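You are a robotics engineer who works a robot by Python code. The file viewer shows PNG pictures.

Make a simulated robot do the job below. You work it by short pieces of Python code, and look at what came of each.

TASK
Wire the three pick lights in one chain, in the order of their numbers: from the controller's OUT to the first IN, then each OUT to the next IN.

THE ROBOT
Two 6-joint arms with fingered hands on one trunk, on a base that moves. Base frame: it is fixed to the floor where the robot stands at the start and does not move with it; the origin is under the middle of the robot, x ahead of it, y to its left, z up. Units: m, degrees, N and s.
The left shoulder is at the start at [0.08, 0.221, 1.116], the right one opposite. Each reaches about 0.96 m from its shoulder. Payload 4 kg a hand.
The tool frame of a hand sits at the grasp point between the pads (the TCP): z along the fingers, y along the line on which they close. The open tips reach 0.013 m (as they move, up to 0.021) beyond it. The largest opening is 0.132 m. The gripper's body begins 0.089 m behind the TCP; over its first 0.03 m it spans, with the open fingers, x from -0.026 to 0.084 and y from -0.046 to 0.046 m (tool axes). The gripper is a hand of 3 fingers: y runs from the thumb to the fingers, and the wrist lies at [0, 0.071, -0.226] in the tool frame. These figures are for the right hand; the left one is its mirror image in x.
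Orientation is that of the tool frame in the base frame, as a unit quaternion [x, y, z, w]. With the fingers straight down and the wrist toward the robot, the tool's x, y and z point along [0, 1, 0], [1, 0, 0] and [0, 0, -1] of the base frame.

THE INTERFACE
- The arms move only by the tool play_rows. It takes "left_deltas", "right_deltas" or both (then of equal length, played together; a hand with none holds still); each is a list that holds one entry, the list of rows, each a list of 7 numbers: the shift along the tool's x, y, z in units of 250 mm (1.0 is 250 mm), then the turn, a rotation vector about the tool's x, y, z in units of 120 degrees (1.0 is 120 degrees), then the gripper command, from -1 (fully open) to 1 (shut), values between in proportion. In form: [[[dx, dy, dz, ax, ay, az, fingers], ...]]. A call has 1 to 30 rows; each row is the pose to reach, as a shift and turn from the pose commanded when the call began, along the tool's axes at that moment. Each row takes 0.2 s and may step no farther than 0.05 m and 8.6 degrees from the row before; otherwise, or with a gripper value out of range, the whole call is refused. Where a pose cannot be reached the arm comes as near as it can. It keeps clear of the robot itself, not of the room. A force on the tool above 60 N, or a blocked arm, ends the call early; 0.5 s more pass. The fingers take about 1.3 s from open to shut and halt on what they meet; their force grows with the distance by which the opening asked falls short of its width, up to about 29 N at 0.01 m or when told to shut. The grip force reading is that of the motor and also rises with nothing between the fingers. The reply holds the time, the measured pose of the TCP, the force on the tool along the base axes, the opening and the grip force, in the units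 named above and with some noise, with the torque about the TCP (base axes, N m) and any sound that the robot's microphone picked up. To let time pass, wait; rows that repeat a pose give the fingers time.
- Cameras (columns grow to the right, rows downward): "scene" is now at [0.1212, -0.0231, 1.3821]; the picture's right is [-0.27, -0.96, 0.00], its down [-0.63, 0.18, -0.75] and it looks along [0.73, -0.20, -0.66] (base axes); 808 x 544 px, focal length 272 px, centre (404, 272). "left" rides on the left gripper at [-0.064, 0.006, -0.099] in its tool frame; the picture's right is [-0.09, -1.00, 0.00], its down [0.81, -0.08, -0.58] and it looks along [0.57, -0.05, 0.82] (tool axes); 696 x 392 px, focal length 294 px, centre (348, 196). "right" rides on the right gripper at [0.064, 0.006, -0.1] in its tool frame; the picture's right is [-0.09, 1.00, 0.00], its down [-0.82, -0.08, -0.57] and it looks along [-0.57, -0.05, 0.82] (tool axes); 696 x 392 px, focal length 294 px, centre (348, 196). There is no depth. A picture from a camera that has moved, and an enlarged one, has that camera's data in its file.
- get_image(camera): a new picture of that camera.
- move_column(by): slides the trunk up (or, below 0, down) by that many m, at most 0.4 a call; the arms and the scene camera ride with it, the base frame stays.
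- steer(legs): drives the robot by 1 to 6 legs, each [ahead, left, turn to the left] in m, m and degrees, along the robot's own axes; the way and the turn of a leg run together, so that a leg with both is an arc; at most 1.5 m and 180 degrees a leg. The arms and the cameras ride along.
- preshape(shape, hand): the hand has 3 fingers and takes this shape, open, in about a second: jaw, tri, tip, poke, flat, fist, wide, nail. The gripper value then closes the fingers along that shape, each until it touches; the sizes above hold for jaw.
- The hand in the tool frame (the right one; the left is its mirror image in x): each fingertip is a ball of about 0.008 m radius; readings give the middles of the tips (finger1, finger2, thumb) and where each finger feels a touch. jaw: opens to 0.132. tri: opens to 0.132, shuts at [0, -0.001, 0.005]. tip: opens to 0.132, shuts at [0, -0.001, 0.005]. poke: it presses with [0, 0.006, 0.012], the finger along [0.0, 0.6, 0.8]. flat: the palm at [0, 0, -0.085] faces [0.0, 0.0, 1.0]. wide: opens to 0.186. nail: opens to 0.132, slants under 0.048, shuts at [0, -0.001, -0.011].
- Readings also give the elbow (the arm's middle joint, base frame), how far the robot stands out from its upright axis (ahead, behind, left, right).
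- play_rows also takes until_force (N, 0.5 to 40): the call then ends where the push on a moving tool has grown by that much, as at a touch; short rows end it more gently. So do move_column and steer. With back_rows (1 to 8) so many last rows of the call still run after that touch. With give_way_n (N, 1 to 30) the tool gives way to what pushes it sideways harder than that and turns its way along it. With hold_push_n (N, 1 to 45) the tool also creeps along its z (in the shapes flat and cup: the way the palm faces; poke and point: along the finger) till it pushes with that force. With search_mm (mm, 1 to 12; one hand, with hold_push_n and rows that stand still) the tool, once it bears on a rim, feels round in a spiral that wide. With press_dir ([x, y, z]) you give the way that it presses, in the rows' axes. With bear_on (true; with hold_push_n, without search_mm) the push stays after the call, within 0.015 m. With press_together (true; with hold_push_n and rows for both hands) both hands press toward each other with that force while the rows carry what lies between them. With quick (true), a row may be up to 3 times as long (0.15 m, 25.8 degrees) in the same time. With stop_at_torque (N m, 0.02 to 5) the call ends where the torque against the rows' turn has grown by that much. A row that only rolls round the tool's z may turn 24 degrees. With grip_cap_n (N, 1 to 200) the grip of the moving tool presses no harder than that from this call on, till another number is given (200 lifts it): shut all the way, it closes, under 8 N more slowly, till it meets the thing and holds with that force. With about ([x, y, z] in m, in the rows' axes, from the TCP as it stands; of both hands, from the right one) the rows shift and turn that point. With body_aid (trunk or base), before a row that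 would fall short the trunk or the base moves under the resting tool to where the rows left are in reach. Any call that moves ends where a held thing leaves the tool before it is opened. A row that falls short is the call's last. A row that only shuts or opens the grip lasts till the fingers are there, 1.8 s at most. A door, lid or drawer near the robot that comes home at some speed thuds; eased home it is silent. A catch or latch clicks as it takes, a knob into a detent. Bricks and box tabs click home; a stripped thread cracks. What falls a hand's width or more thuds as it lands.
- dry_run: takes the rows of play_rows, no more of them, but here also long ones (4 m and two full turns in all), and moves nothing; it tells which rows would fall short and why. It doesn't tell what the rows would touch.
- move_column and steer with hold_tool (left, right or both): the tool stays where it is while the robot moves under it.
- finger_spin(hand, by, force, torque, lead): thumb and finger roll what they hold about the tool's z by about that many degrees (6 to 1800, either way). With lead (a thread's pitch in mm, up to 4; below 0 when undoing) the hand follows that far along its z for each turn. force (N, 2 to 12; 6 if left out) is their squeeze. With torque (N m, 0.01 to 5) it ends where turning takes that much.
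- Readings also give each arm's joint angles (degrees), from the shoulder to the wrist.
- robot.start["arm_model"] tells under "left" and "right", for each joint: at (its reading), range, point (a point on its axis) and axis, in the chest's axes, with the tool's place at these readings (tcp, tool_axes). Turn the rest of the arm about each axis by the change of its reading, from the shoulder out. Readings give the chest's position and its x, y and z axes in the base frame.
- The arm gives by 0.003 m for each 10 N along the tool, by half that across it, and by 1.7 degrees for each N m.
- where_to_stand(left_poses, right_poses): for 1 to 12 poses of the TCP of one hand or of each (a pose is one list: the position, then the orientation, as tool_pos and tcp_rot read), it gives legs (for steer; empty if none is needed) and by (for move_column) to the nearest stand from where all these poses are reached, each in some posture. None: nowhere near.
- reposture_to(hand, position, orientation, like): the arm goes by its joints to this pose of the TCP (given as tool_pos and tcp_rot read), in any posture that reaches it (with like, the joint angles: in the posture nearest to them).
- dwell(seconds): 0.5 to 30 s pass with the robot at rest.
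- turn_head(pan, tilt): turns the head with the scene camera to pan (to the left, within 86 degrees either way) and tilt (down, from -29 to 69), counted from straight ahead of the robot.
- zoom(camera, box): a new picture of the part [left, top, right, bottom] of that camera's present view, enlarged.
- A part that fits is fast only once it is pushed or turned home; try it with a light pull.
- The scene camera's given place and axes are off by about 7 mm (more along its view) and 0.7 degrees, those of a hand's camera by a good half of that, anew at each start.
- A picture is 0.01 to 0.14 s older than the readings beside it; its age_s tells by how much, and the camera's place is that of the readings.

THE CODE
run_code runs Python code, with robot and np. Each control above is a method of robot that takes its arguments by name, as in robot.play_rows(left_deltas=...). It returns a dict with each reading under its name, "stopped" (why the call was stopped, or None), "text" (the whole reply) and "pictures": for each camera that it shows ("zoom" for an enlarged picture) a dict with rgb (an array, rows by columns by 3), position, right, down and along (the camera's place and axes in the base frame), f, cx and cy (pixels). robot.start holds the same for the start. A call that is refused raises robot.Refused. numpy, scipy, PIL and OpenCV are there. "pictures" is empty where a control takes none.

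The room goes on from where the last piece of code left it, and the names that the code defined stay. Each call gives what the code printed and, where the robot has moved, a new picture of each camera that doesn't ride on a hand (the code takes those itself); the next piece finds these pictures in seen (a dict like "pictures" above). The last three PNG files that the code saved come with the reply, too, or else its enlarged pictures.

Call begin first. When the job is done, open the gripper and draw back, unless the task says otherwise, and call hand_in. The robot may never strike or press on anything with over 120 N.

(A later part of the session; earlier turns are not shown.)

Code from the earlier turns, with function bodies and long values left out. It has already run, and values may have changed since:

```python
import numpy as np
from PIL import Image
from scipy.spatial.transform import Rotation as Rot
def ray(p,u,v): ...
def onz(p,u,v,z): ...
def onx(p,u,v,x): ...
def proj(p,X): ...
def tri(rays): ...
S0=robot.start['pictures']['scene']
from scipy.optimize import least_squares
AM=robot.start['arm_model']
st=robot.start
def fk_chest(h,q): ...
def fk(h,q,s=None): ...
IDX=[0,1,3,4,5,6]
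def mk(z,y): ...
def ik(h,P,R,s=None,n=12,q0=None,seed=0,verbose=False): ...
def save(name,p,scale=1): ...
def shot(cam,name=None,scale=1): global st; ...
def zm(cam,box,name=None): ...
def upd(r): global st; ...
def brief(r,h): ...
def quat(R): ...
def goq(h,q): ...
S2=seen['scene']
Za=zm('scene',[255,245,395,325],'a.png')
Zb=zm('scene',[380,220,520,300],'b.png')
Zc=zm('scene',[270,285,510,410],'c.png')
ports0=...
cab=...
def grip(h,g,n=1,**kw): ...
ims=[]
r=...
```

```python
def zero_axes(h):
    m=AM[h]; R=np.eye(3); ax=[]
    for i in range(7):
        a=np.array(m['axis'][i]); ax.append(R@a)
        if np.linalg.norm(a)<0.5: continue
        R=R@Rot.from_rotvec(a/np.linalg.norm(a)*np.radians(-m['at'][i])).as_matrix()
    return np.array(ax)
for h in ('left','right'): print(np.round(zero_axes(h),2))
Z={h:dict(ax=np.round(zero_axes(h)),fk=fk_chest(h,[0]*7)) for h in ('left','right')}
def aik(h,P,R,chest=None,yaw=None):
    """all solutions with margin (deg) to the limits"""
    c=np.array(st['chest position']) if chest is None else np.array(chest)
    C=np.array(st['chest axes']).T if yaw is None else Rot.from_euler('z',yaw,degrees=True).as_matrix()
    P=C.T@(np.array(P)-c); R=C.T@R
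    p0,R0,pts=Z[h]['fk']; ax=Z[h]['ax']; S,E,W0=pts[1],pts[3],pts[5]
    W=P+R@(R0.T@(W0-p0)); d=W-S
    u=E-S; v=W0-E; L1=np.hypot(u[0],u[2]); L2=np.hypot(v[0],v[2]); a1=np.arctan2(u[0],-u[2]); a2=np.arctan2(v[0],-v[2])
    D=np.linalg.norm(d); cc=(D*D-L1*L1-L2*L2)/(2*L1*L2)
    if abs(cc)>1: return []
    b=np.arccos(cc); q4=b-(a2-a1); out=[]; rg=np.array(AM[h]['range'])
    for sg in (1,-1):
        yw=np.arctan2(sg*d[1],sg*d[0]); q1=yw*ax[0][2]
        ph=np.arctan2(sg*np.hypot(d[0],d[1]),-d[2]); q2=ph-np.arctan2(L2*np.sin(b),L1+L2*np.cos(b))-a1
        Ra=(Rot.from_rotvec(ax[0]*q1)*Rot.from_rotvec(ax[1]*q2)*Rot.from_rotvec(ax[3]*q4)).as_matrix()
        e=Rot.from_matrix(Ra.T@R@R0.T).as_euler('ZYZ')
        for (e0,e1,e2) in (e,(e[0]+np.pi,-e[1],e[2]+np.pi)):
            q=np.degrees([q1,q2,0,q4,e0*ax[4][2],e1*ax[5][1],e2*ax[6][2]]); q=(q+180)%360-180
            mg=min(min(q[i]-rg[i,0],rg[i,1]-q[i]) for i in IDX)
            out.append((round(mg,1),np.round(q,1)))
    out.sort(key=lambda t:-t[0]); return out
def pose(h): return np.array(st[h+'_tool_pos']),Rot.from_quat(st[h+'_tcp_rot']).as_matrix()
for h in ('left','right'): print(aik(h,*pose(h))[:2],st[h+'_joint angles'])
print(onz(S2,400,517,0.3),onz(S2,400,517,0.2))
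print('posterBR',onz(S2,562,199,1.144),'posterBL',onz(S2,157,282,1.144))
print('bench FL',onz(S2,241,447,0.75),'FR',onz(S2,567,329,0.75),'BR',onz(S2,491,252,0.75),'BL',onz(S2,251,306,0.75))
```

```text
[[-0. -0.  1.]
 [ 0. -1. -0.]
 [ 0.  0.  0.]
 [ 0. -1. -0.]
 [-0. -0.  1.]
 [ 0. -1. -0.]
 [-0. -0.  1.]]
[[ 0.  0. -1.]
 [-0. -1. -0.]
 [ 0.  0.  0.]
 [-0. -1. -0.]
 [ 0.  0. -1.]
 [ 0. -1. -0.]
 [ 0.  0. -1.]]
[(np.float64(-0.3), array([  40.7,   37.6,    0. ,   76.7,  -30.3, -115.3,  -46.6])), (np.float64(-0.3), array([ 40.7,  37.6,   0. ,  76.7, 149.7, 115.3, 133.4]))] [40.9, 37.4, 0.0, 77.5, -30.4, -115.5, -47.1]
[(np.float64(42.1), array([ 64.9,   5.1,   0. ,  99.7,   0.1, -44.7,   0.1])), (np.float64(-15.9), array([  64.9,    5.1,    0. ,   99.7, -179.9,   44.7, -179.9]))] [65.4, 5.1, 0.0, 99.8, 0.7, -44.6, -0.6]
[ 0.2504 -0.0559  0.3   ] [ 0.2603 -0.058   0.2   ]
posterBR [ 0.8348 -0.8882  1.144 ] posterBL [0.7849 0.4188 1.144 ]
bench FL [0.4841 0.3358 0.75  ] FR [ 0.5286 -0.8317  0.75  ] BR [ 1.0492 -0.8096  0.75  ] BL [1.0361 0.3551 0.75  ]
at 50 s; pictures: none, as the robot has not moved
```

```python
def Rplug(h,yaw,tilt,cam='back',roll=0):
    """tool frame for a plug pointing at yaw; tilt = fingers lean toward the plug's tip"""
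    s=(-1 if h=='right' else 1)*(1 if cam=='back' else -1)
    x=np.array([s,0,0.]); z=np.array([0,0,-1.]); R=np.c_[x,np.cross(z,x),z]
    return Rot.from_euler('z',yaw,degrees=True).as_matrix()@Rot.from_euler('x',roll,degrees=True).as_matrix()@Rot.from_euler('y',-tilt,degrees=True).as_matrix()@R
print(Rplug('right',0,30))
for cz in (1.25,1.37,1.5):
  for cam in ('back','fwd'):
    for tilt,X,Zz in ((0,0.6,0.76),(35,0.76,0.88)):
        print(cz,cam,tilt,[ (dy,(lambda s: s[0][0] if s else None)(aik('right',[X,dy,Zz],Rplug('right',0,tilt,cam),chest=[0,0,cz],yaw=0))) for dy in (-0.6,-0.45,-0.3,-0.15,0,0.15)].__repr__().replace('np.float64',''))
```

```text
[[-0.866  0.     0.5  ]
 [ 0.     1.     0.   ]
 [-0.5    0.    -0.866]]
1.25 back 0 [(-0.6, (38.3)), (-0.45, (24.2)), (-0.3, (12.8)), (-0.15, (3.8)), (0, (0.1)), (0.15, None)]
1.25 back 35 [(-0.6, (56.0)), (-0.45, (42.8)), (-0.3, (32.7)), (-0.15, (24.6)), (0, (19.9)), (0.15, None)]
1.25 fwd 0 [(-0.6, None), (-0.45, (0.1)), (-0.3, (3.4)), (-0.15, (12.2)), (0, (23.6)), (0.15, (37.5))]
1.25 fwd 35 [(-0.6, None), (-0.45, (19.8)), (-0.3, (24.2)), (-0.15, (32.3)), (0, (42.3)), (0.15, (55.2))]
1.37 back 0 [(-0.6, (19.8)), (-0.45, (40.2)), (-0.3, (27.9)), (-0.15, (19.4)), (0, (20.7)), (0.15, None)]
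1.37 back 35 [(-0.6, (35.7)), (-0.45, (58.0)), (-0.3, (46.3)), (-0.15, (36.8)), (0, (32.6)), (0.15, None)]
1.37 fwd 0 [(-0.6, None), (-0.45, (21.5)), (-0.3, (19.1)), (-0.15, (27.4)), (0, (39.6)), (0.15, (23.9))]
1.37 fwd 35 [(-0.6, None), (-0.45, (32.7)), (-0.3, (36.4)), (-0.15, (45.7)), (0, (57.3)), (0.15, (37.5))]
1.5 back 0 [(-0.6, None), (-0.45, None), (-0.3, None), (-0.15, None), (0, None), (0.15, None)]
1.5 back 35 [(-0.6, None), (-0.45, None), (-0.3, (34.7)), (-0.15, (19.2)), (0, None), (0.15, None)]
1.5 fwd 0 [(-0.6, None), (-0.45, None), (-0.3, None), (-0.15, None), (0, None), (0.15, None)]
1.5 fwd 35 [(-0.6, None), (-0.45, None), (-0.3, (16.1)), (-0.15, (34.7)), (0, (14.3)), (0.15, None)]
at 50 s; pictures: none, as the robot has not moved
```

```python
G={'left':-1.0,'right':-1.0}
def path_check(h,poses):
    q=np.array(st[h+'_joint angles']); worst=999; jump=0
    for P,R in poses:
        s=aik(h,P,R)
        if not s: return -999,999,q
        mg,qq=min(s,key=lambda t:np.abs(t[1]-q).sum())
        jump=max(jump,np.abs(qq-q).max()); q=qq; worst=min(worst,mg)
    return float(worst),float(jump),q
def interp(P0,R0,P,R,step,astep):
    rv=Rot.from_matrix(R0.T@R).as_rotvec()
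    n=max(1,int(np.ceil(max(np.linalg.norm(P-P0)/step,np.degrees(np.linalg.norm(rv))/astep))))
    return [(P0+(P-P0)*k/n,R0@Rot.from_rotvec(rv*k/n).as_matrix()) for k in range(1,n+1)]
def rows_of(P0,R0,poses,g):
    return [[*map(float,R0.T@(P-P0)/0.25),*map(float,np.degrees(Rot.from_matrix(R0.T@R).as_rotvec())/120),float(g)] for P,R in poses]
def move(h,P=None,R=None,g=None,step=0.03,astep=6,check=True,quiet=False,hold=0,**kw):
    P0,R0=pose(h); P=P0 if P is None else np.array(P,float); R=R0 if R is None else R
    if g is not None: G[h]=g
    poses=interp(P0,R0,P,R,step,astep)
    if check:
        w,j,q=path_check(h,poses)
        if w<0.5 or j>35: raise RuntimeError(f'path margin {w} jump {j} q {q}')
    poses+= [poses[-1]]*hold
    while poses:
        part,poses=poses[:30],poses[30:]
        r=upd(robot.play_rows(**{h+'_deltas':[rows_of(P0,R0,part,G[h])]},**kw))
        if r['stopped']: break
        P0,R0=part[-1]
    if not quiet: brief(r,h)
    return r
def rel(h,d,**kw):
    return move(h,pose(h)[0]+np.array(d,float),**kw)
for h,P in (('right',[0.45,-0.5,1.0]),('left',[0.42,0.5,1.0])):
    for cam in ('back','fwd'):
        R=Rplug(h,0,20,cam); print(h,cam,aik(h,P,R)[:2],path_check(h,interp(*pose(h),np.array(P),R,0.03,6)))
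```

```text
right back [(np.float64(20.0), array([  35.4,    8. ,    0. ,  126.7,  -22. ,  -95. , -127.9])), (np.float64(6.0), array([ 35.4,   8. ,   0. , 126.7, 158. ,  95. ,  52.1]))] (19.4, 7.2, array([  35.4,    8. ,    0. ,  126.7,  -22. ,  -95. , -127.9]))
right fwd [(np.float64(-19.8), array([  50. ,   20.4,    0. ,  108.5,   60.1, -134.8,   74.9])), (np.float64(-19.8), array([  50. ,   20.4,    0. ,  108.5, -119.9,  134.8, -105.1]))] (-20.2, 9.399999999999999, array([  50. ,   20.4,    0. ,  108.5,   60.1, -134.8,   74.9]))
left back [(np.float64(16.1), array([  38.3,    4.8,    0. ,  130.9,  -20.2,  -95.1, -130.2])), (np.float64(4.2), array([ 38.3,   4.8,   0. , 130.9, 159.8,  95.1,  49.8]))] (0.4, 6.399999999999999, array([  38.3,    4.8,    0. ,  130.9,  -20.2,  -95.1, -130.2]))
left fwd [(np.float64(-22.4), array([  53. ,   18. ,    0. ,  112.3,   62.1, -137.4,   74.9])), (np.float64(-22.4), array([  53. ,   18. ,    0. ,  112.3, -117.9,  137.4, -105.1]))] (-32.0, 10.2, array([  53. ,   18. ,    0. ,  112.3,   62.1, -137.4,   74.9]))
at 50 s; pictures: none, as the robot has not moved
```

```python
move('right',[0.45,-0.5,1.0],Rplug('right',0,20,'back'))
move('left',[0.45,0.5,1.0],Rplug('left',0,20,'back'),check=False)
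r=upd(robot.steer(legs=[[0.08,-0.28,2.1]])); print(r['stopped'],r['robot x, y, heading'],r['stands out'])
r=upd(robot.turn_head(pan=0,tilt=42))
brief(r,'left');brief(r,'right')
shot('right','a.png');shot('left','b.png')
```

```text
right t 56.0 stop None pos [0.4502, -0.4998, 1.0001] F [-0.8, 0.5, -0.5] w 0.1317 gf 0.0 q [35.7, 8.0, 0.0, 127.0, -21.7, -95.4, -128.2]
left t 60.2 stop None pos [0.448, 0.4995, 1.0012] F [0.5, -0.2, 0.5] w 0.132 gf 0.1 q [35.7, 7.5, 0.0, 127.6, -21.9, -95.2, -127.8]
None [0.0884, -0.2745, 2.2] [0.474, 0.29, 0.587, 0.587]
left t 64.2 stop None pos [0.5132, 0.2397, 1.001] F [-0.1, -0.1, -0.7] w 0.132 gf 0.1 q [35.7, 7.5, 0.0, 127.6, -21.9, -95.2, -127.8]
right t 64.2 stop None pos [0.5538, -0.7602, 0.9989] F [0.2, 0.7, 0.8] w 0.1317 gf 0.0 q [35.7, 8.0, 0.0, 126.8, -21.8, -95.3, -128.0]
at 64 s; pictures: scene, a.png, b.png
```

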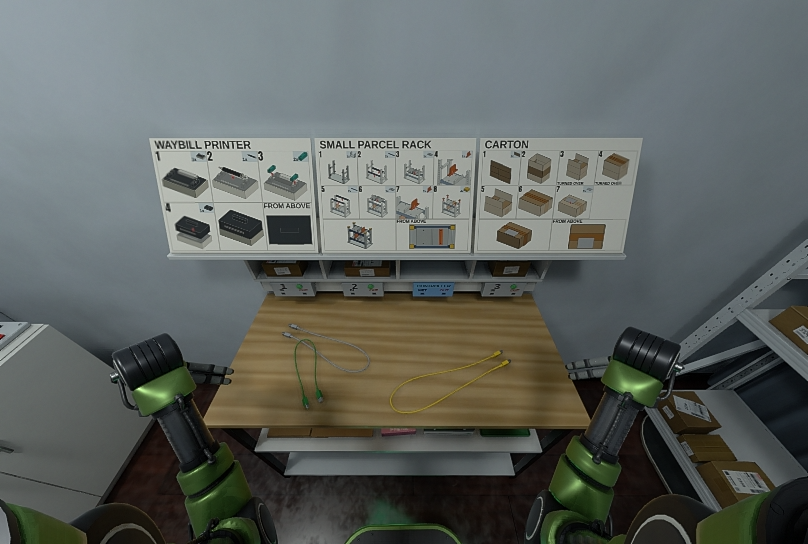

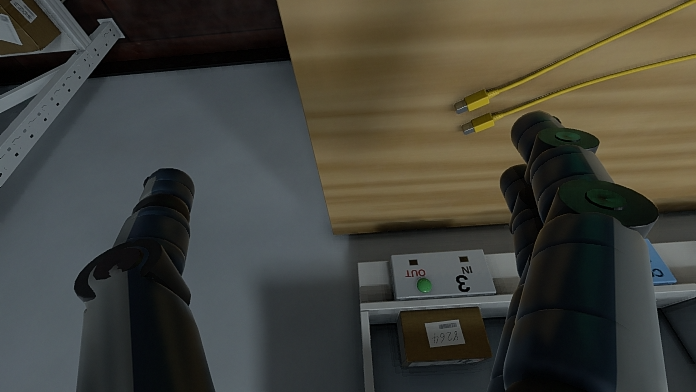

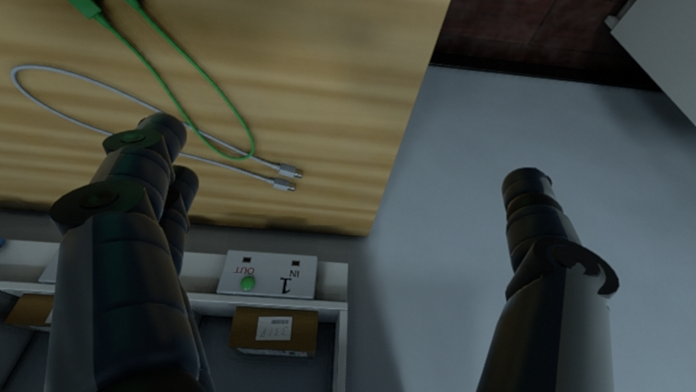

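```python
def flip(p):
    H,W=p['rgb'].shape[:2]; q=dict(p); q['rgb']=np.ascontiguousarray(p['rgb'][::-1,::-1]); q['right']=-np.array(p['right']); q['down']=-np.array(p['down']); q['cx']=W-p['cx']; q['cy']=H-p['cy']; return q
def look(h,name=None,X=None,half=60,gain=1.0):
    """picture (upright) from camera h; with X, enlarged about this point"""
    p=robot.get_image(camera=h)['pictures'][h]
    if X is not None:
        H,W=p['rgb'].shape[:2]; u,v=proj(p,X); hw=half; hh=half*H/W
        u=np.clip(u,hw,W-hw); v=np.clip(v,hh,H-hh)
        p=robot.zoom(camera=h,box=[int(round(u-hw)),int(round(v-hh)),int(round(u+hw)),int(round(v+hh))])['pictures']['zoom']
    if h!='scene' and np.array(p['down'])@np.array([-0.5,0,-1])<0: p=flip(p)
    if name:
        im=np.clip(p['rgb'].astype(float)*gain,0,255).astype(np.uint8); Image.fromarray(im).save(name)
    return p
S3=seen['scene']
move('right',[0.72,-0.61,0.83],Rplug('right',-20,10,'back'))
A1=look('right','a.png')
A1z=look('right','b.png',[0.74,-0.61,0.756],half=90,gain=1.4)
print({k:v for k,v in A1z.items() if k!='rgb'},A1z['rgb'].shape)
```

```text
right t 66.7 stop None pos [0.721, -0.6079, 0.8306] F [-0.3, 0.5, 0.2] w 0.1317 gf 0.1 q [6.0, 24.4, 0.0, 74.5, -41.5, -99.6, -77.1]
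{'position': array([ 0.6477, -0.5762,  0.917 ]), 'right': array([-0.4275, -0.9038, -0.0179]), 'down': array([-0.6329,  0.3134, -0.7079]), 'along': array([ 0.6454, -0.2913, -0.706 ]), 'f': 1129.0, 'cx': 386.4, 'cy': -80.69999999999999, 'age_s': 0.038} (392, 696, 3)
at 67 s; pictures: scene, a.png, b.png
```

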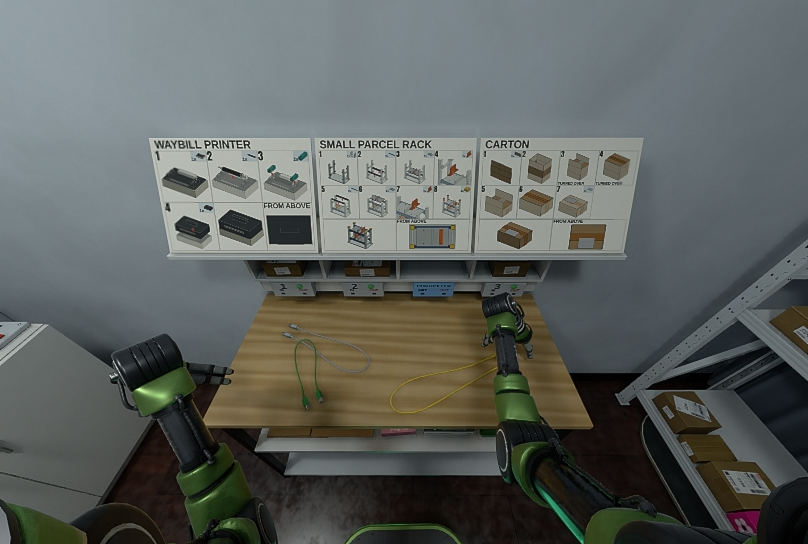

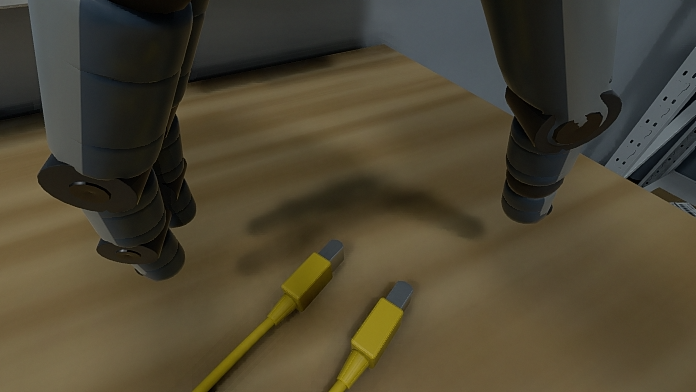

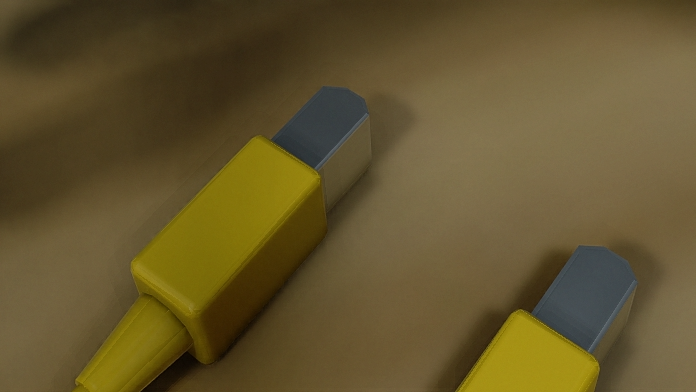

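```python
move('right',[0.775,-0.585,0.80],Rplug('right',25,12,'back'))
A2=look('right','a.png')
A2z=look('right','b.png',[0.738,-0.61,0.756],half=110,gain=1.4)
move('right',[0.745,-0.625,0.80],Rplug('right',-60,0,'back'))
A3z=look('right','c.png',[0.738,-0.61,0.756],half=110,gain=1.4)
```

```text
right t 69.2 stop None pos [0.7741, -0.5867, 0.7995] F [0.1, -1.0, 0.2] w 0.1317 gf 0.1 q [7.4, 23.5, 0.0, 70.6, -31.4, -65.7, -110.1]
Traceback (most recent call last):
  File "code19", line 5, in <module>
    move('right',[0.745,-0.625,0.80],Rplug('right',-60,0,'back'))
    ~~~~^^^^^^^^^^^^^^^^^^^^^^^^^^^^^^^^^^^^^^^^^^^^^^^^^^^^^^^^^
  File "code16", line 23, in move
    if w<0.5 or j>35: raise RuntimeError(f'path margin {w} jump {j} q {q}')
                      ^^^^^^^^^^^^^^^^^^^^^^^^^^^^^^^^^^^^^^^^^^^^^^^^^^^^^
RuntimeError: path margin -999 jump 999 q [  10.    51.     0.    22.9  -27.2 -102.9  -42.4]
at 69 s; pictures: scene, a.png, b.png
```

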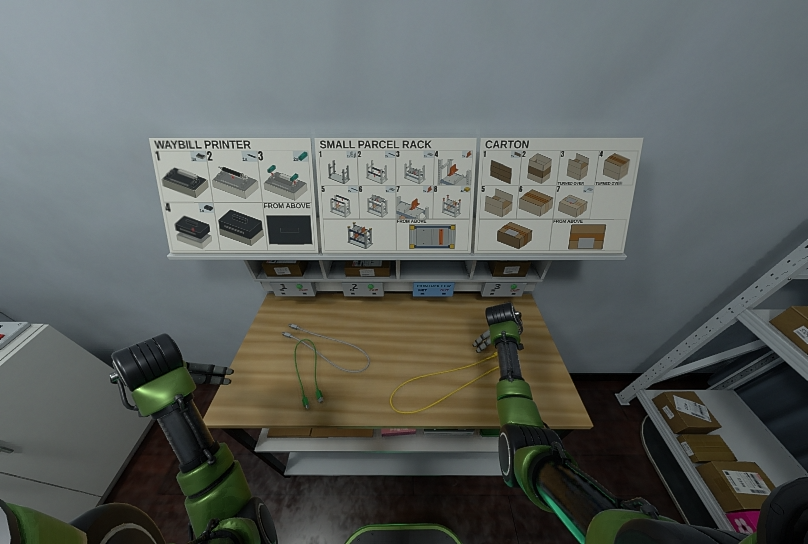

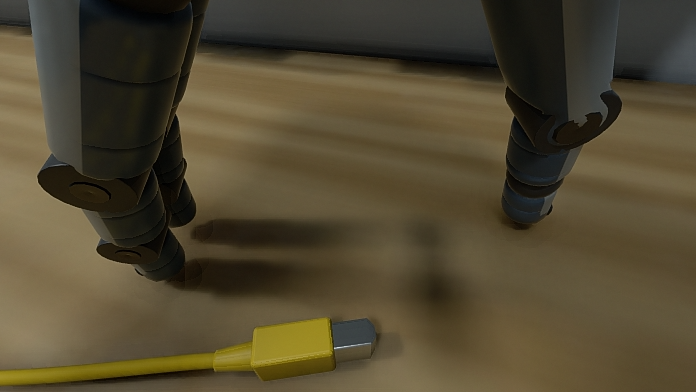

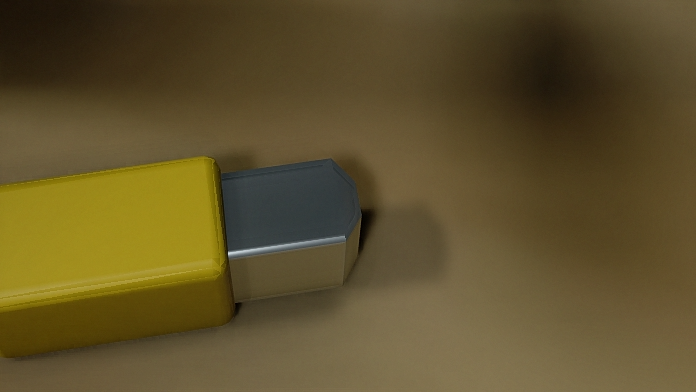

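```python
pts={'mCR':((369,113),(345,237)),'mTR':((364,98),(360,214)),'mTL':((345,88),(354,186)),'mCL':((323,86),(332,160)),'mCRb':((371,165),(343,286)),'bFR':((320,175),(222,268)),'bFL':((259,136),(211,158)),'bFRb':((326,232),(232,320))}
T={}
for k,(a,b) in pts.items():
    T[k],e=tri([ray(A1z,*a),ray(A2z,*b)]); print(k,T[k],round(e[0],4))
for k,(a,b) in {'bRR':((197,314),(253,366)),'bRL':((132,265),(255,329)),'bRRb':((205,363),(262,380))}.items():
    T[k],e=tri([ray(A1z,*a),ray(A2,*b)]); print(k,T[k],round(e[0],4))
d=lambda a,b:round(float(np.linalg.norm(T[a]-T[b]))*1000,1)
print('metal w',d('mCR','mCL'),'h',d('mCR','mCRb'),'tip w',d('mTR','mTL'),'body w',d('bFR','bFL'),d('bRR','bRL'),'h',d('bFR','bFRb'),d('bRR','bRRb'),'len',d('bFR','bRR'),d('bFL','bRL'),'nose',np.linalg.norm((T['mTR']+T['mTL']-T['bFR']-T['bFL'])/2))
move('right',[0.78,-0.56,0.86],Rplug('right',2,30,'back'))
move('right',[0.84,-0.56,0.87],Rplug('right',2,42,'back'))
B1=look('right','a.png',gain=1.3)
B1z=look('right','b.png',[0.928,-0.59,0.88],half=60,gain=1.8)
```

```text
mCR [ 0.7314 -0.6104  0.7899] 0.0002
mTR [ 0.7343 -0.6111  0.7892] 0.0001
mTL [ 0.7371 -0.6096  0.7889] 0.0001
mCL [ 0.7386 -0.6068  0.7892] 0.0
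mCRb [ 0.7316 -0.6106  0.7765] 0.0001
bFR [ 0.7245 -0.6005  0.7911] 0.0001
bFL [ 0.7338 -0.5955  0.791 ] 0.0002
bFRb [ 0.7248 -0.6006  0.7762] 0.0
bRR [ 0.7137 -0.5801  0.7907] 0.0001
bRL [ 0.7229 -0.575   0.7912] 0.0001
bRRb [ 0.7139 -0.5796  0.7771] 0.0002
metal w 8.1 h 13.4 tip w 3.2 body w 10.5 10.5 h 14.9 13.6 len 23.0 23.2 nose 0.01415334123172142
right t 70.7 stop None pos [0.7795, -0.5586, 0.8611] F [-0.5, 0.5, 0.0] w 0.1317 gf 0.1 q [2.1, 17.4, 0.0, 85.7, -40.5, -76.0, -80.3]
right t 71.7 stop None pos [0.8396, -0.56, 0.8694] F [0.5, 0.3, 0.6] w 0.1317 gf 0.0 q [2.3, 20.5, 0.0, 77.8, -44.3, -63.3, -68.0]
at 72 s; pictures: scene, a.png, b.png
```

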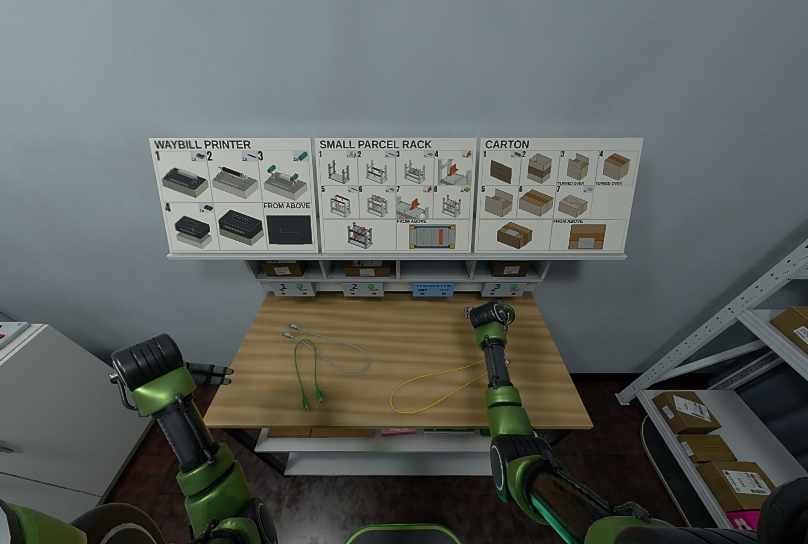

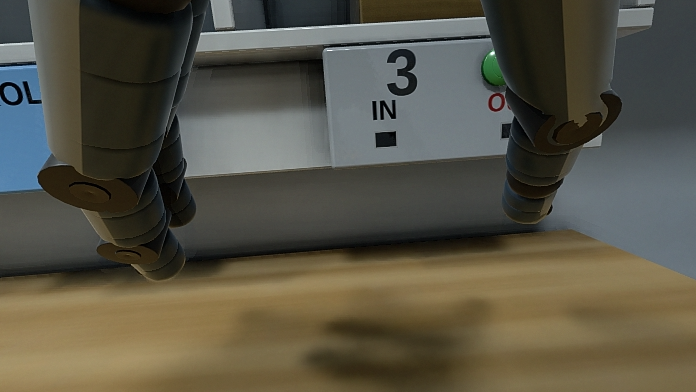

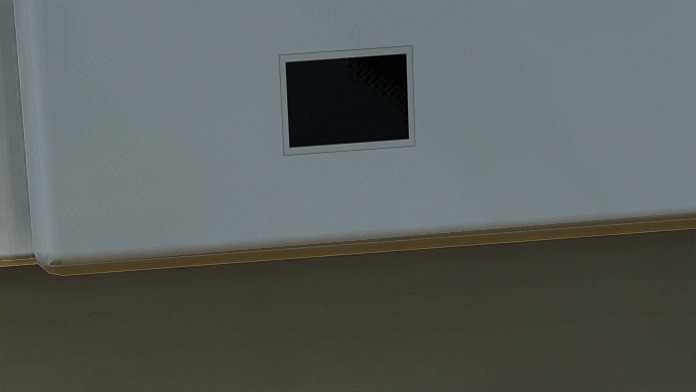

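```python
move('right',[0.80,-0.47,0.90],Rplug('right',-25,40,'back'))
B2=look('right','a.png',gain=1.3)
move('right',[0.80,-0.43,0.90],Rplug('right',15,45,'back'))
B3=look('right','b.png',gain=1.3)
move('right',[0.79,-0.45,0.91],Rplug('right',0,25,'back',roll=60))
B4=look('right','c.png',gain=1.3)
```

```text
right t 74.0 stop None pos [0.8003, -0.4724, 0.8996] F [-0.2, 0.6, 0.8] w 0.1317 gf 0.1 q [-13.5, 26.3, 0.0, 74.9, -55.0, -98.7, -44.9]
right t 76.1 stop None pos [0.8012, -0.4304, 0.9005] F [-0.6, 0.1, -0.7] w 0.1317 gf 0.1 q [-9.2, 13.2, 0.0, 92.2, -42.0, -65.4, -72.3]
right t 79.7 stop None pos [0.7887, -0.4473, 0.91] F [0.4, 0.0, 0.2] w 0.1317 gf 0.0 q [12.6, 23.8, 0.0, 79.1, 19.6, -86.5, -79.5]
at 80 s; pictures: scene, a.png, b.png, c.png
```

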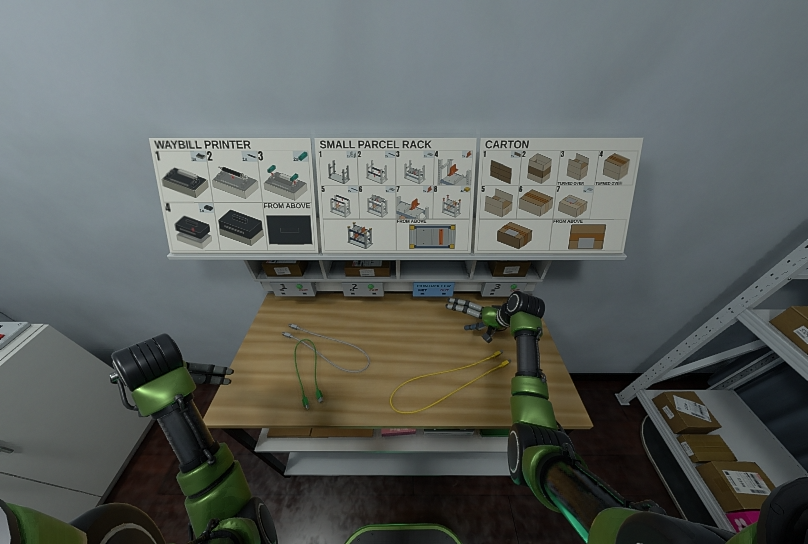

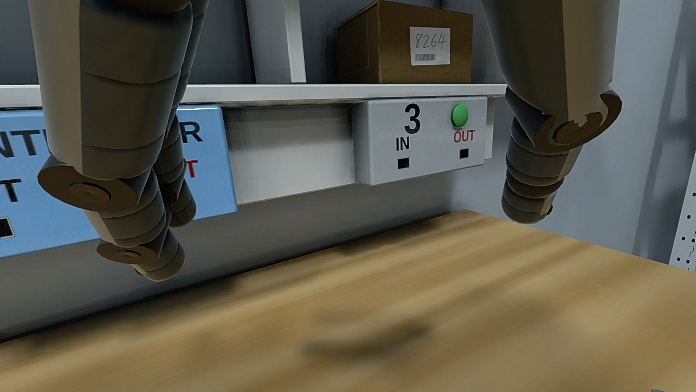

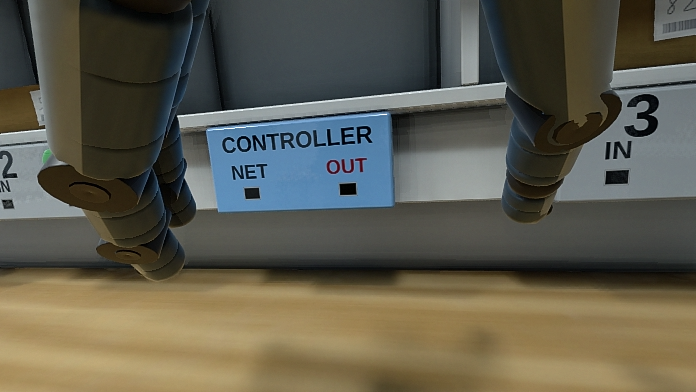

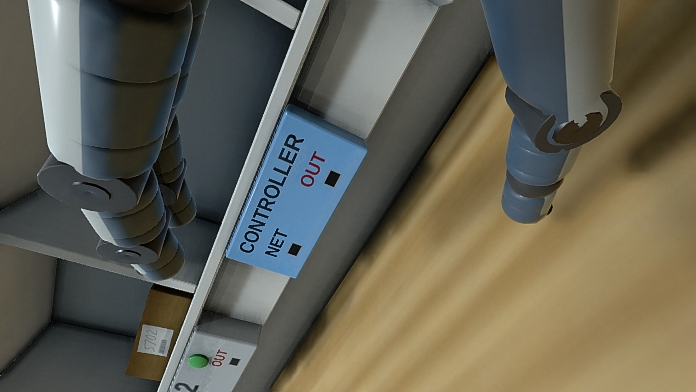

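```python
from scipy import ndimage as ndi
def dark_c(p,u,v,rad=16):
    im=p['rgb'].astype(float).mean(2); H,W=im.shape
    u0,u1,v0,v1=max(0,int(u-rad)),min(W,int(u+rad)),max(0,int(v-rad)),min(H,int(v+rad))
    w=im[v0:v1,u0:u1]; lo=np.median(im[int(v)-1:int(v)+2,int(u)-1:int(u)+2]); hi=np.percentile(w,75)
    lab,n=ndi.label(w<(lo+hi)/2); k=lab[int(v)-v0,int(u)-u0]
    m=ndi.binary_fill_holes(lab==k); md=ndi.binary_dilation(m); me=ndi.binary_erosion(m)
    wt=np.where(me,1,np.clip((hi-w)/(hi-lo),0,1))*md
    yy,xx=np.mgrid[v0:v1,u0:u1]
    return np.array([(wt*xx).sum()/wt.sum()+.5,(wt*yy).sum()/wt.sum()+.5]),wt.sum()
obsR={'3IN':[(B1,386,139),(B2,403,163),(B3,617,177)],'COUT':[(B3,347,189),(B4,332,178)],'NET':[(B3,252,193),(B4,295,249)],'2OUT':[(B3,8,204),(B4,235,362)]}
for k,v in obsR.items():
    c=[(p,dark_c(p,u,w)[0]) for p,u,w in v]
    X,e=tri([ray(p,*uv) for p,uv in c]); print(k,X,np.round(e,4),[uv for p,uv in c])
    obsR[k]=[(p,*uv) for p,uv in c]
print('ctl corners',tri([ray(B2,221,105),ray(B3,390,112),ray(B4,286,108)]),tri([ray(B2,237,211),ray(B3,395,206),ray(B4,366,147)]))
print('divider front bottom R',tri([ray(B2,306,82),ray(B3,479,84),ray(B4,293,28)]))
print('box corner',tri([ray(B1,362,23),ray(B2,379,83)]))
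for uv in [(287,55),(406,47),(409,138),(289,147)]: print(onx(B1z,uv[0],uv[1],0.93))
```

```text
3IN [ 0.9067 -0.5869  0.8923] [0.0002 0.0003 0.0003] [array([385.9108, 139.4223]), array([403.4302, 163.2985]), array([617.015 , 177.2383])]
COUT [ 0.8952 -0.4117  0.894 ] [0.0012 0.0012] [array([348.0828, 189.1551]), array([332.4268, 178.7984])]
NET [ 0.8923 -0.3371  0.894 ] [0.0012 0.0012] [array([252.1705, 193.4026]), array([294.634 , 249.5912])]
2OUT [ 0.7251 -0.4158  0.9277] [0.015 0.015] [array([  8.0516, 204.2475]), array([234.6869, 361.7755])]
ctl corners (array([ 0.9046, -0.4437,  0.9464]), [0.00029297644037062313, 0.0011344650250781649, 0.0008583619994671578]) (array([ 0.9062, -0.4435,  0.8786]), [0.0008279208363532155, 0.0020385796981776355, 0.0023995842899470193])
divider front bottom R (array([ 0.8829, -0.4941,  0.9574]), [0.001854534570656852, 0.004648857391607709, 0.0034302710410897405])
box corner (array([ 0.9272, -0.5776,  0.9627]), [0.0006456222946391171, 0.0006456222946390578])
[ 0.93   -0.5836  0.897 ]
[ 0.93   -0.5978  0.897 ]
[ 0.93   -0.5978  0.8863]
[ 0.93   -0.5834  0.8862]
at 80 s; pictures: none, as the robot has not moved
```

```python
CAL={'left':(np.zeros(3),np.zeros(3)),'right':(np.zeros(3),np.zeros(3))}
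def look(h,name=None,X=None,half=60,gain=1.0):
    p=robot.get_image(camera=h)['pictures'][h]
    if X is not None:
        H,W=p['rgb'].shape[:2]; u,v=proj(p,X); hw=half; hh=half*H/W
        u=np.clip(u,hw,W-hw); v=np.clip(v,hh,H-hh)
        p=robot.zoom(camera=h,box=[int(round(u-hw)),int(round(v-hh)),int(round(u+hw)),int(round(v+hh))])['pictures']['zoom']
    if h!='scene': p=corr(flip(p),*CAL[h]); p['tool']=pose(h)
    if name:
        im=np.clip(p['rgb'].astype(float)*gain,0,255).astype(np.uint8); Image.fromarray(im).save(name)
    return p
def corr(p,rv,t):
    raw=p.get('raw') or {k:np.array(p[k]) for k in ('position','right','down','along')}
    M=np.c_[raw['right'],raw['down'],raw['along']]; M2=M@Rot.from_rotvec(rv).as_matrix()
    q=dict(p); q['raw']=raw; q['position']=raw['position']+M@t; q['right'],q['down'],q['along']=M2.T; return q
PG={'3IN':np.array([0.9067,-0.5869,0.8923]),'3OUT':np.array([0.910,-0.664,0.8923]),'COUT':np.array([0.900,-0.411,0.893]),'NET':np.array([0.897,-0.335,0.893]),'2OUT':np.array([0.89,-0.155,0.893]),'2IN':np.array([0.887,-0.078,0.893])}
views=[B1,B2,B3,B4]
for P,yaw,tilt,roll in (([0.80,-0.44,0.90],2,15,90),([0.80,-0.58,0.90],2,15,90),([0.79,-0.62,0.93],2,35,85),([0.80,-0.38,0.90],2,40,80)):
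    move('right',P,Rplug('right',yaw,tilt,'back',roll=roll)); views.append(look('right'))
    if len(views)==5: Sz=look('scene','a.png',[0.76,-0.58,0.93],half=80,gain=1.3); W5=fk('right',st['right_joint angles'])[2][5]; print(W5,proj(Sz,W5),Sz['f']/((W5-Sz['position'])@Sz['along']))
Image.fromarray(np.vstack([np.hstack([views[4]['rgb'],views[5]['rgb']]),np.hstack([views[6]['rgb'],views[7]['rgb']])])).save('b.png')
```

```text
right t 81.4 stop None pos [0.8019, -0.4416, 0.9] F [0.8, -1.4, 0.3] w 0.1317 gf 0.0 q [18.4, 44.7, 0.0, 25.1, 51.7, -79.8, -107.9]
[ 0.7496 -0.6618  0.9713] [563.7188 249.0197] 1645.868800497525
Traceback (most recent call last):
  File "code23", line 20, in <module>
    move('right',P,Rplug('right',yaw,tilt,'back',roll=roll)); views.append(look('right'))
    ~~~~^^^^^^^^^^^^^^^^^^^^^^^^^^^^^^^^^^^^^^^^^^^^^^^^^^^^
  File "code16", line 23, in move
    if w<0.5 or j>35: raise RuntimeError(f'path margin {w} jump {j} q {q}')
                      ^^^^^^^^^^^^^^^^^^^^^^^^^^^^^^^^^^^^^^^^^^^^^^^^^^^^^
RuntimeError: path margin -999 jump 999 q [  18.4   44.7    0.    25.1   51.7  -79.8 -107.9]
at 81 s; pictures: scene, a.png
```

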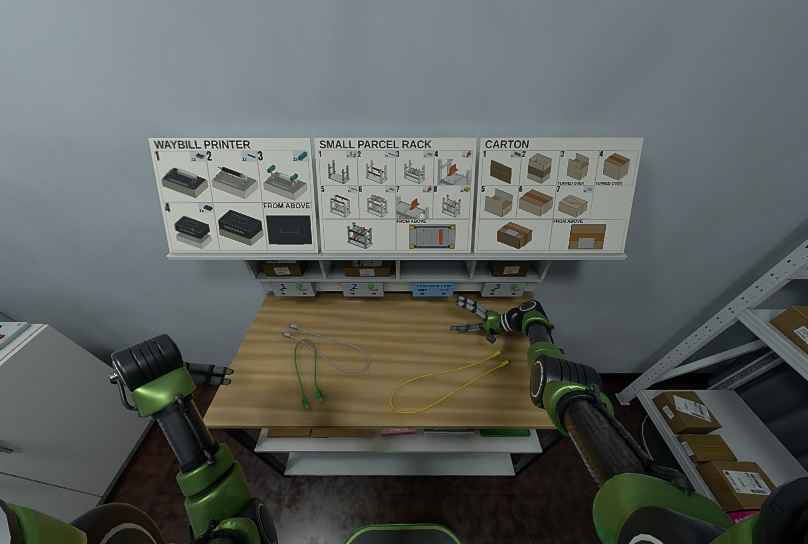

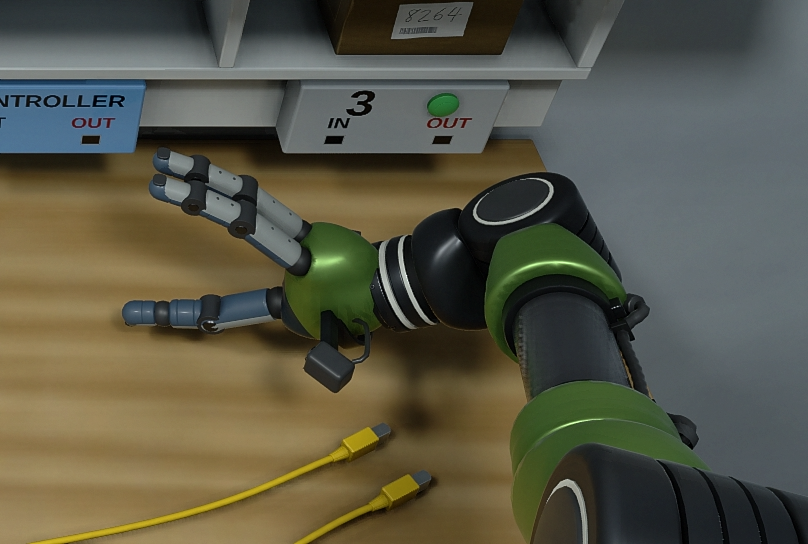

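```python
for k,v in {'lowFL':[(S0,300,477),(S2,310,487),(S3,285,475)],'lowFR':[(S0,533,396),(S2,511,405),(S3,518,475)],'midFL':[(S0,268,446),(S2,286,461),(S3,254,450)],
 'benchFL':[(S0,203,411),(S2,240,447),(S3,205,427)],'benchFR':[(S0,612,296),(S2,567,329),(S3,593,427)],'ledgeL':[(S0,104,191),(S2,157,281),(S3,167,257)],'ledgeR':[(S2,562,199),(S3,626,257)]}.items():
    X,e=tri([ray(*a) for a in v]); print(k,X,np.round(e,3))
save('a.png',views[4],1.5)
look('scene','b.png',[0.45,-0.27,0.3],half=200,gain=1.5)
```

```text
lowFL [0.4924 0.2935 0.0817] [0.002 0.004 0.004]
lowFR [ 0.5383 -0.8067  0.0311] [0.002 0.003 0.001]
midFL [0.4921 0.2911 0.4704] [0.006 0.01  0.004]
benchFL [0.4789 0.3328 0.754 ] [0.005 0.005 0.01 ]
benchFR [ 0.5112 -0.8043  0.7759] [0.002 0.005 0.005]
ledgeL [0.7775 0.4141 1.1488] [0.001 0.003 0.002]
ledgeR [ 0.8097 -0.8594  1.1597] [0.001 0.001]
at 81 s; pictures: a.png, b.png
```

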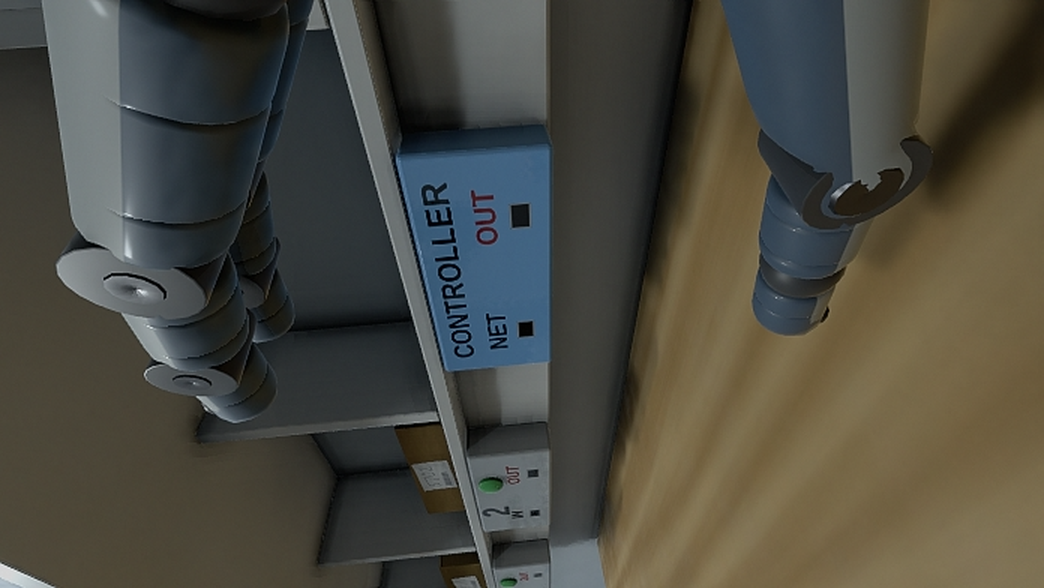

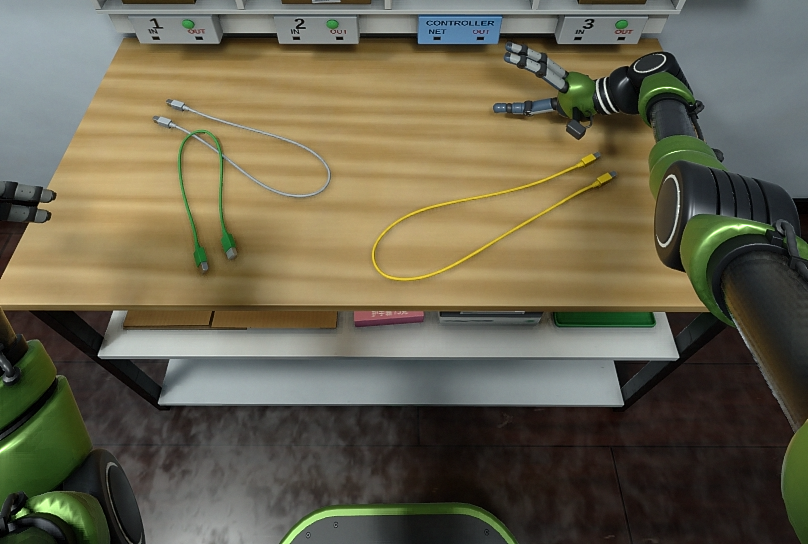

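```python
move('right',[0.68,-0.46,0.95],Rplug('right',2,20,'back',roll=70))
r=upd(robot.steer(legs=[[0.085,0,0]])); print(r['stopped'],r['robot x, y, heading'],r['stands out'])
def trymove(*a,**k):
    try: return move(*a,**k)
    except RuntimeError as e: print('skip',e); return None
for P,yaw,tilt,roll in (([0.80,-0.55,0.90],2,20,90),([0.79,-0.62,0.93],2,40,75),([0.80,-0.38,0.90],2,40,80),([0.80,-0.36,0.88],2,40,-10),([0.80,-0.50,0.88],-10,45,-30)):
    if trymove('right',P,Rplug('right',yaw,tilt,'back',roll=roll)): views.append(look('right'))
def tile(ps,name,cols=2,gain=1.3):
    ims=[p['rgb'] for p in ps]
    while len(ims)%cols: ims.append(np.zeros_like(ims[0]))
    Image.fromarray(np.clip(np.vstack([np.hstack(ims[i:i+cols]) for i in range(0,len(ims),cols)])*gain,0,255).astype(np.uint8)).save(name)
tile(views[4:],'a.png')
```

```text
right t 83.0 stop None pos [0.6778, -0.4599, 0.9505] F [0.1, 0.0, 0.0] w 0.1317 gf 0.1 q [20.3, 13.0, 0.0, 97.8, 31.5, -102.6, -83.6]
None [0.1704, -0.2727, 2.4] [0.61, 0.29, 0.587, 0.439]
right t 86.5 stop None pos [0.7982, -0.5495, 0.8998] F [0.4, -0.1, -0.3] w 0.1317 gf 0.1 q [32.3, 27.6, 0.0, 55.8, 48.7, -94.8, -103.0]
right t 88.1 stop None pos [0.7928, -0.6216, 0.9311] F [0.2, 0.0, 0.8] w 0.1317 gf 0.1 q [38.0, 16.5, 0.0, 84.6, 38.5, -90.7, -88.2]
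right t 90.4 stop None pos [0.7994, -0.3773, 0.8986] F [-0.8, 0.8, -0.3] w 0.1317 gf 0.1 q [9.2, 3.5, 0.0, 94.3, 34.1, -72.2, -65.3]
right t 94.6 stop None pos [0.8016, -0.3618, 0.8803] F [-0.1, 0.1, 0.9] w 0.1317 gf 0.1 q [-27.4, 11.1, 0.0, 91.2, -61.5, -90.2, -57.9]
right t 96.2 stop None pos [0.7973, -0.5004, 0.8793] F [0.1, 0.1, 0.3] w 0.1317 gf 0.1 q [-18.9, 8.2, 0.0, 85.8, -81.2, -88.6, -55.6]
at 96 s; pictures: scene, a.png
```

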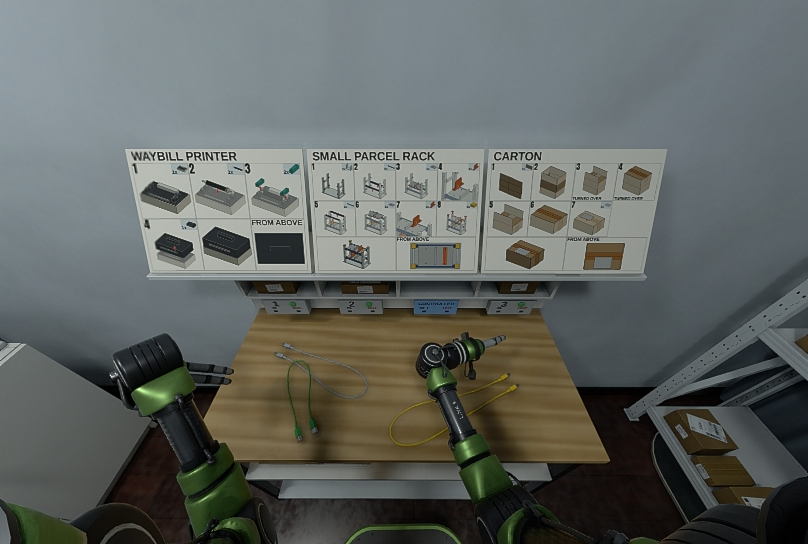

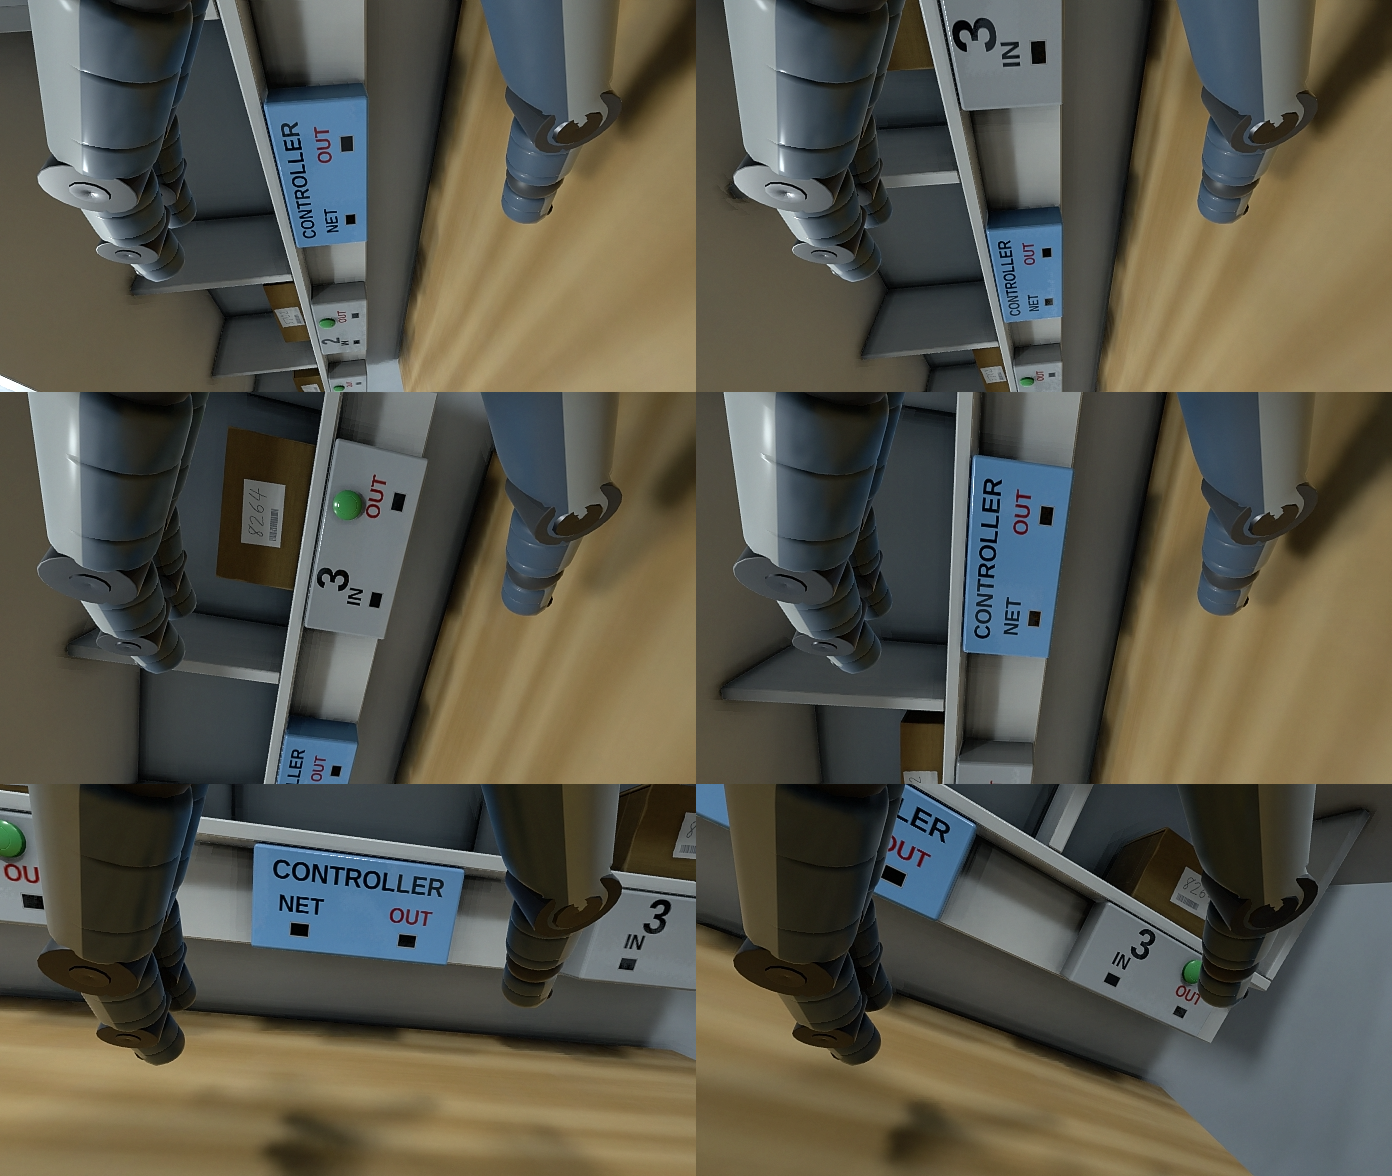

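```python
man={0:{'3IN':(386,139)},1:{'3IN':(403,163),'3OUT':(464,153)},2:{'3IN':(617,177),'COUT':(347,189),'NET':(252,193),'2IN':(8,204)},3:{'COUT':(332,178),'NET':(295,249),'2OUT':(235,362)},
4:{'COUT':(347,144),'NET':(350,219),'2OUT':(355,316),'2IN':(356,342)},5:{'3IN':(343,52),'COUT':(351,252),'NET':(353,302),'2OUT':(357,375)},6:{'3OUT':(398,110),'3IN':(376,208),'COUT':(336,379)},
7:{'COUT':(350,123),'NET':(338,226)},8:{'NET':(299,146),'COUT':(407,157),'3IN':(628,180),'2OUT':(32,117)},9:{'COUT':(198,93),'3IN':(416,195),'3OUT':(484,228)}}
OBS=[]
for i,dd in man.items():
    for k,(u,v) in dd.items():
        c,a=dark_c(views[i],u,v,rad=14 if k[0]!='2' or i==8 else 7)
        if np.hypot(c[0]-u,c[1]-v)>3: print('odd',i,k,c,a); continue
        OBS.append((views[i],k,c))
def bundle(OBS,P0,prior=True):
    keys=sorted({k for _,k,_ in OBS})
    def f(x):
        res=[]
        for p,k,c in OBS:
            j=keys.index(k); res+=list(proj(corr(p,x[:3],x[3:6]),x[6+3*j:9+3*j])-c)
        return np.r_[res,x[:3]/0.007*0.7,x[3:6]/0.004*0.7]
    r=least_squares(f,np.r_[np.zeros(6),np.concatenate([P0[k] for k in keys])],loss='soft_l1')
    sd=np.sqrt(np.diag(np.linalg.inv(r.jac.T@r.jac)))*0.7
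    print('rot deg',np.degrees(r.x[:3]),'t',r.x[3:6],'sd',np.degrees(sd[:3]),sd[3:6],'rms',np.sqrt(np.mean(r.fun[:-6]**2)))
    return (r.x[:3],r.x[3:6]),{k:r.x[6+3*j:9+3*j] for j,k in enumerate(keys)},r.fun[:-6].reshape(-1,2)
cal,PP,res=bundle(OBS,PG)
for k,v in PP.items(): print(k,v)
print(np.round(res,1).tolist())
```

```text
rot deg [ 0.0391 -0.5344  0.2223] t [-0.0002 -0.0029  0.0021] sd [0.1858 0.1699 0.1167] [0.0008 0.0009 0.0009] rms 0.6024414438801771
2IN [ 0.8975 -0.074   0.8953]
2OUT [ 0.9027 -0.1477  0.8962]
3IN [ 0.9142 -0.5867  0.8939]
3OUT [ 0.9151 -0.6667  0.894 ]
COUT [ 0.9098 -0.4065  0.8944]
NET [ 0.9075 -0.3267  0.8949]
[[1.2, 0.8], [-1.9, 0.6], [-0.7, 0.1], [-0.3, -0.6], [-0.8, -0.8], [-0.6, -1.1], [0.1, -0.4], [0.3, 0.7], [0.1, 0.7], [-0.4, 0.3], [0.5, -0.5], [0.3, -0.5], [-0.3, -0.3], [0.7, 0.2], [-0.9, 0.2], [-0.4, -0.1], [-0.5, -0.1], [-1.0, -0.1], [0.6, 0.1], [0.7, 0.2], [0.4, 0.0], [-0.2, -0.3], [-0.3, -0.4], [0.0, 1.1], [-0.1, 1.0], [0.5, 0.4], [0.0, 0.7], [0.4, -0.7], [0.2, -0.6], [1.0, -0.6]]
at 96 s; pictures: none, as the robot has not moved
```

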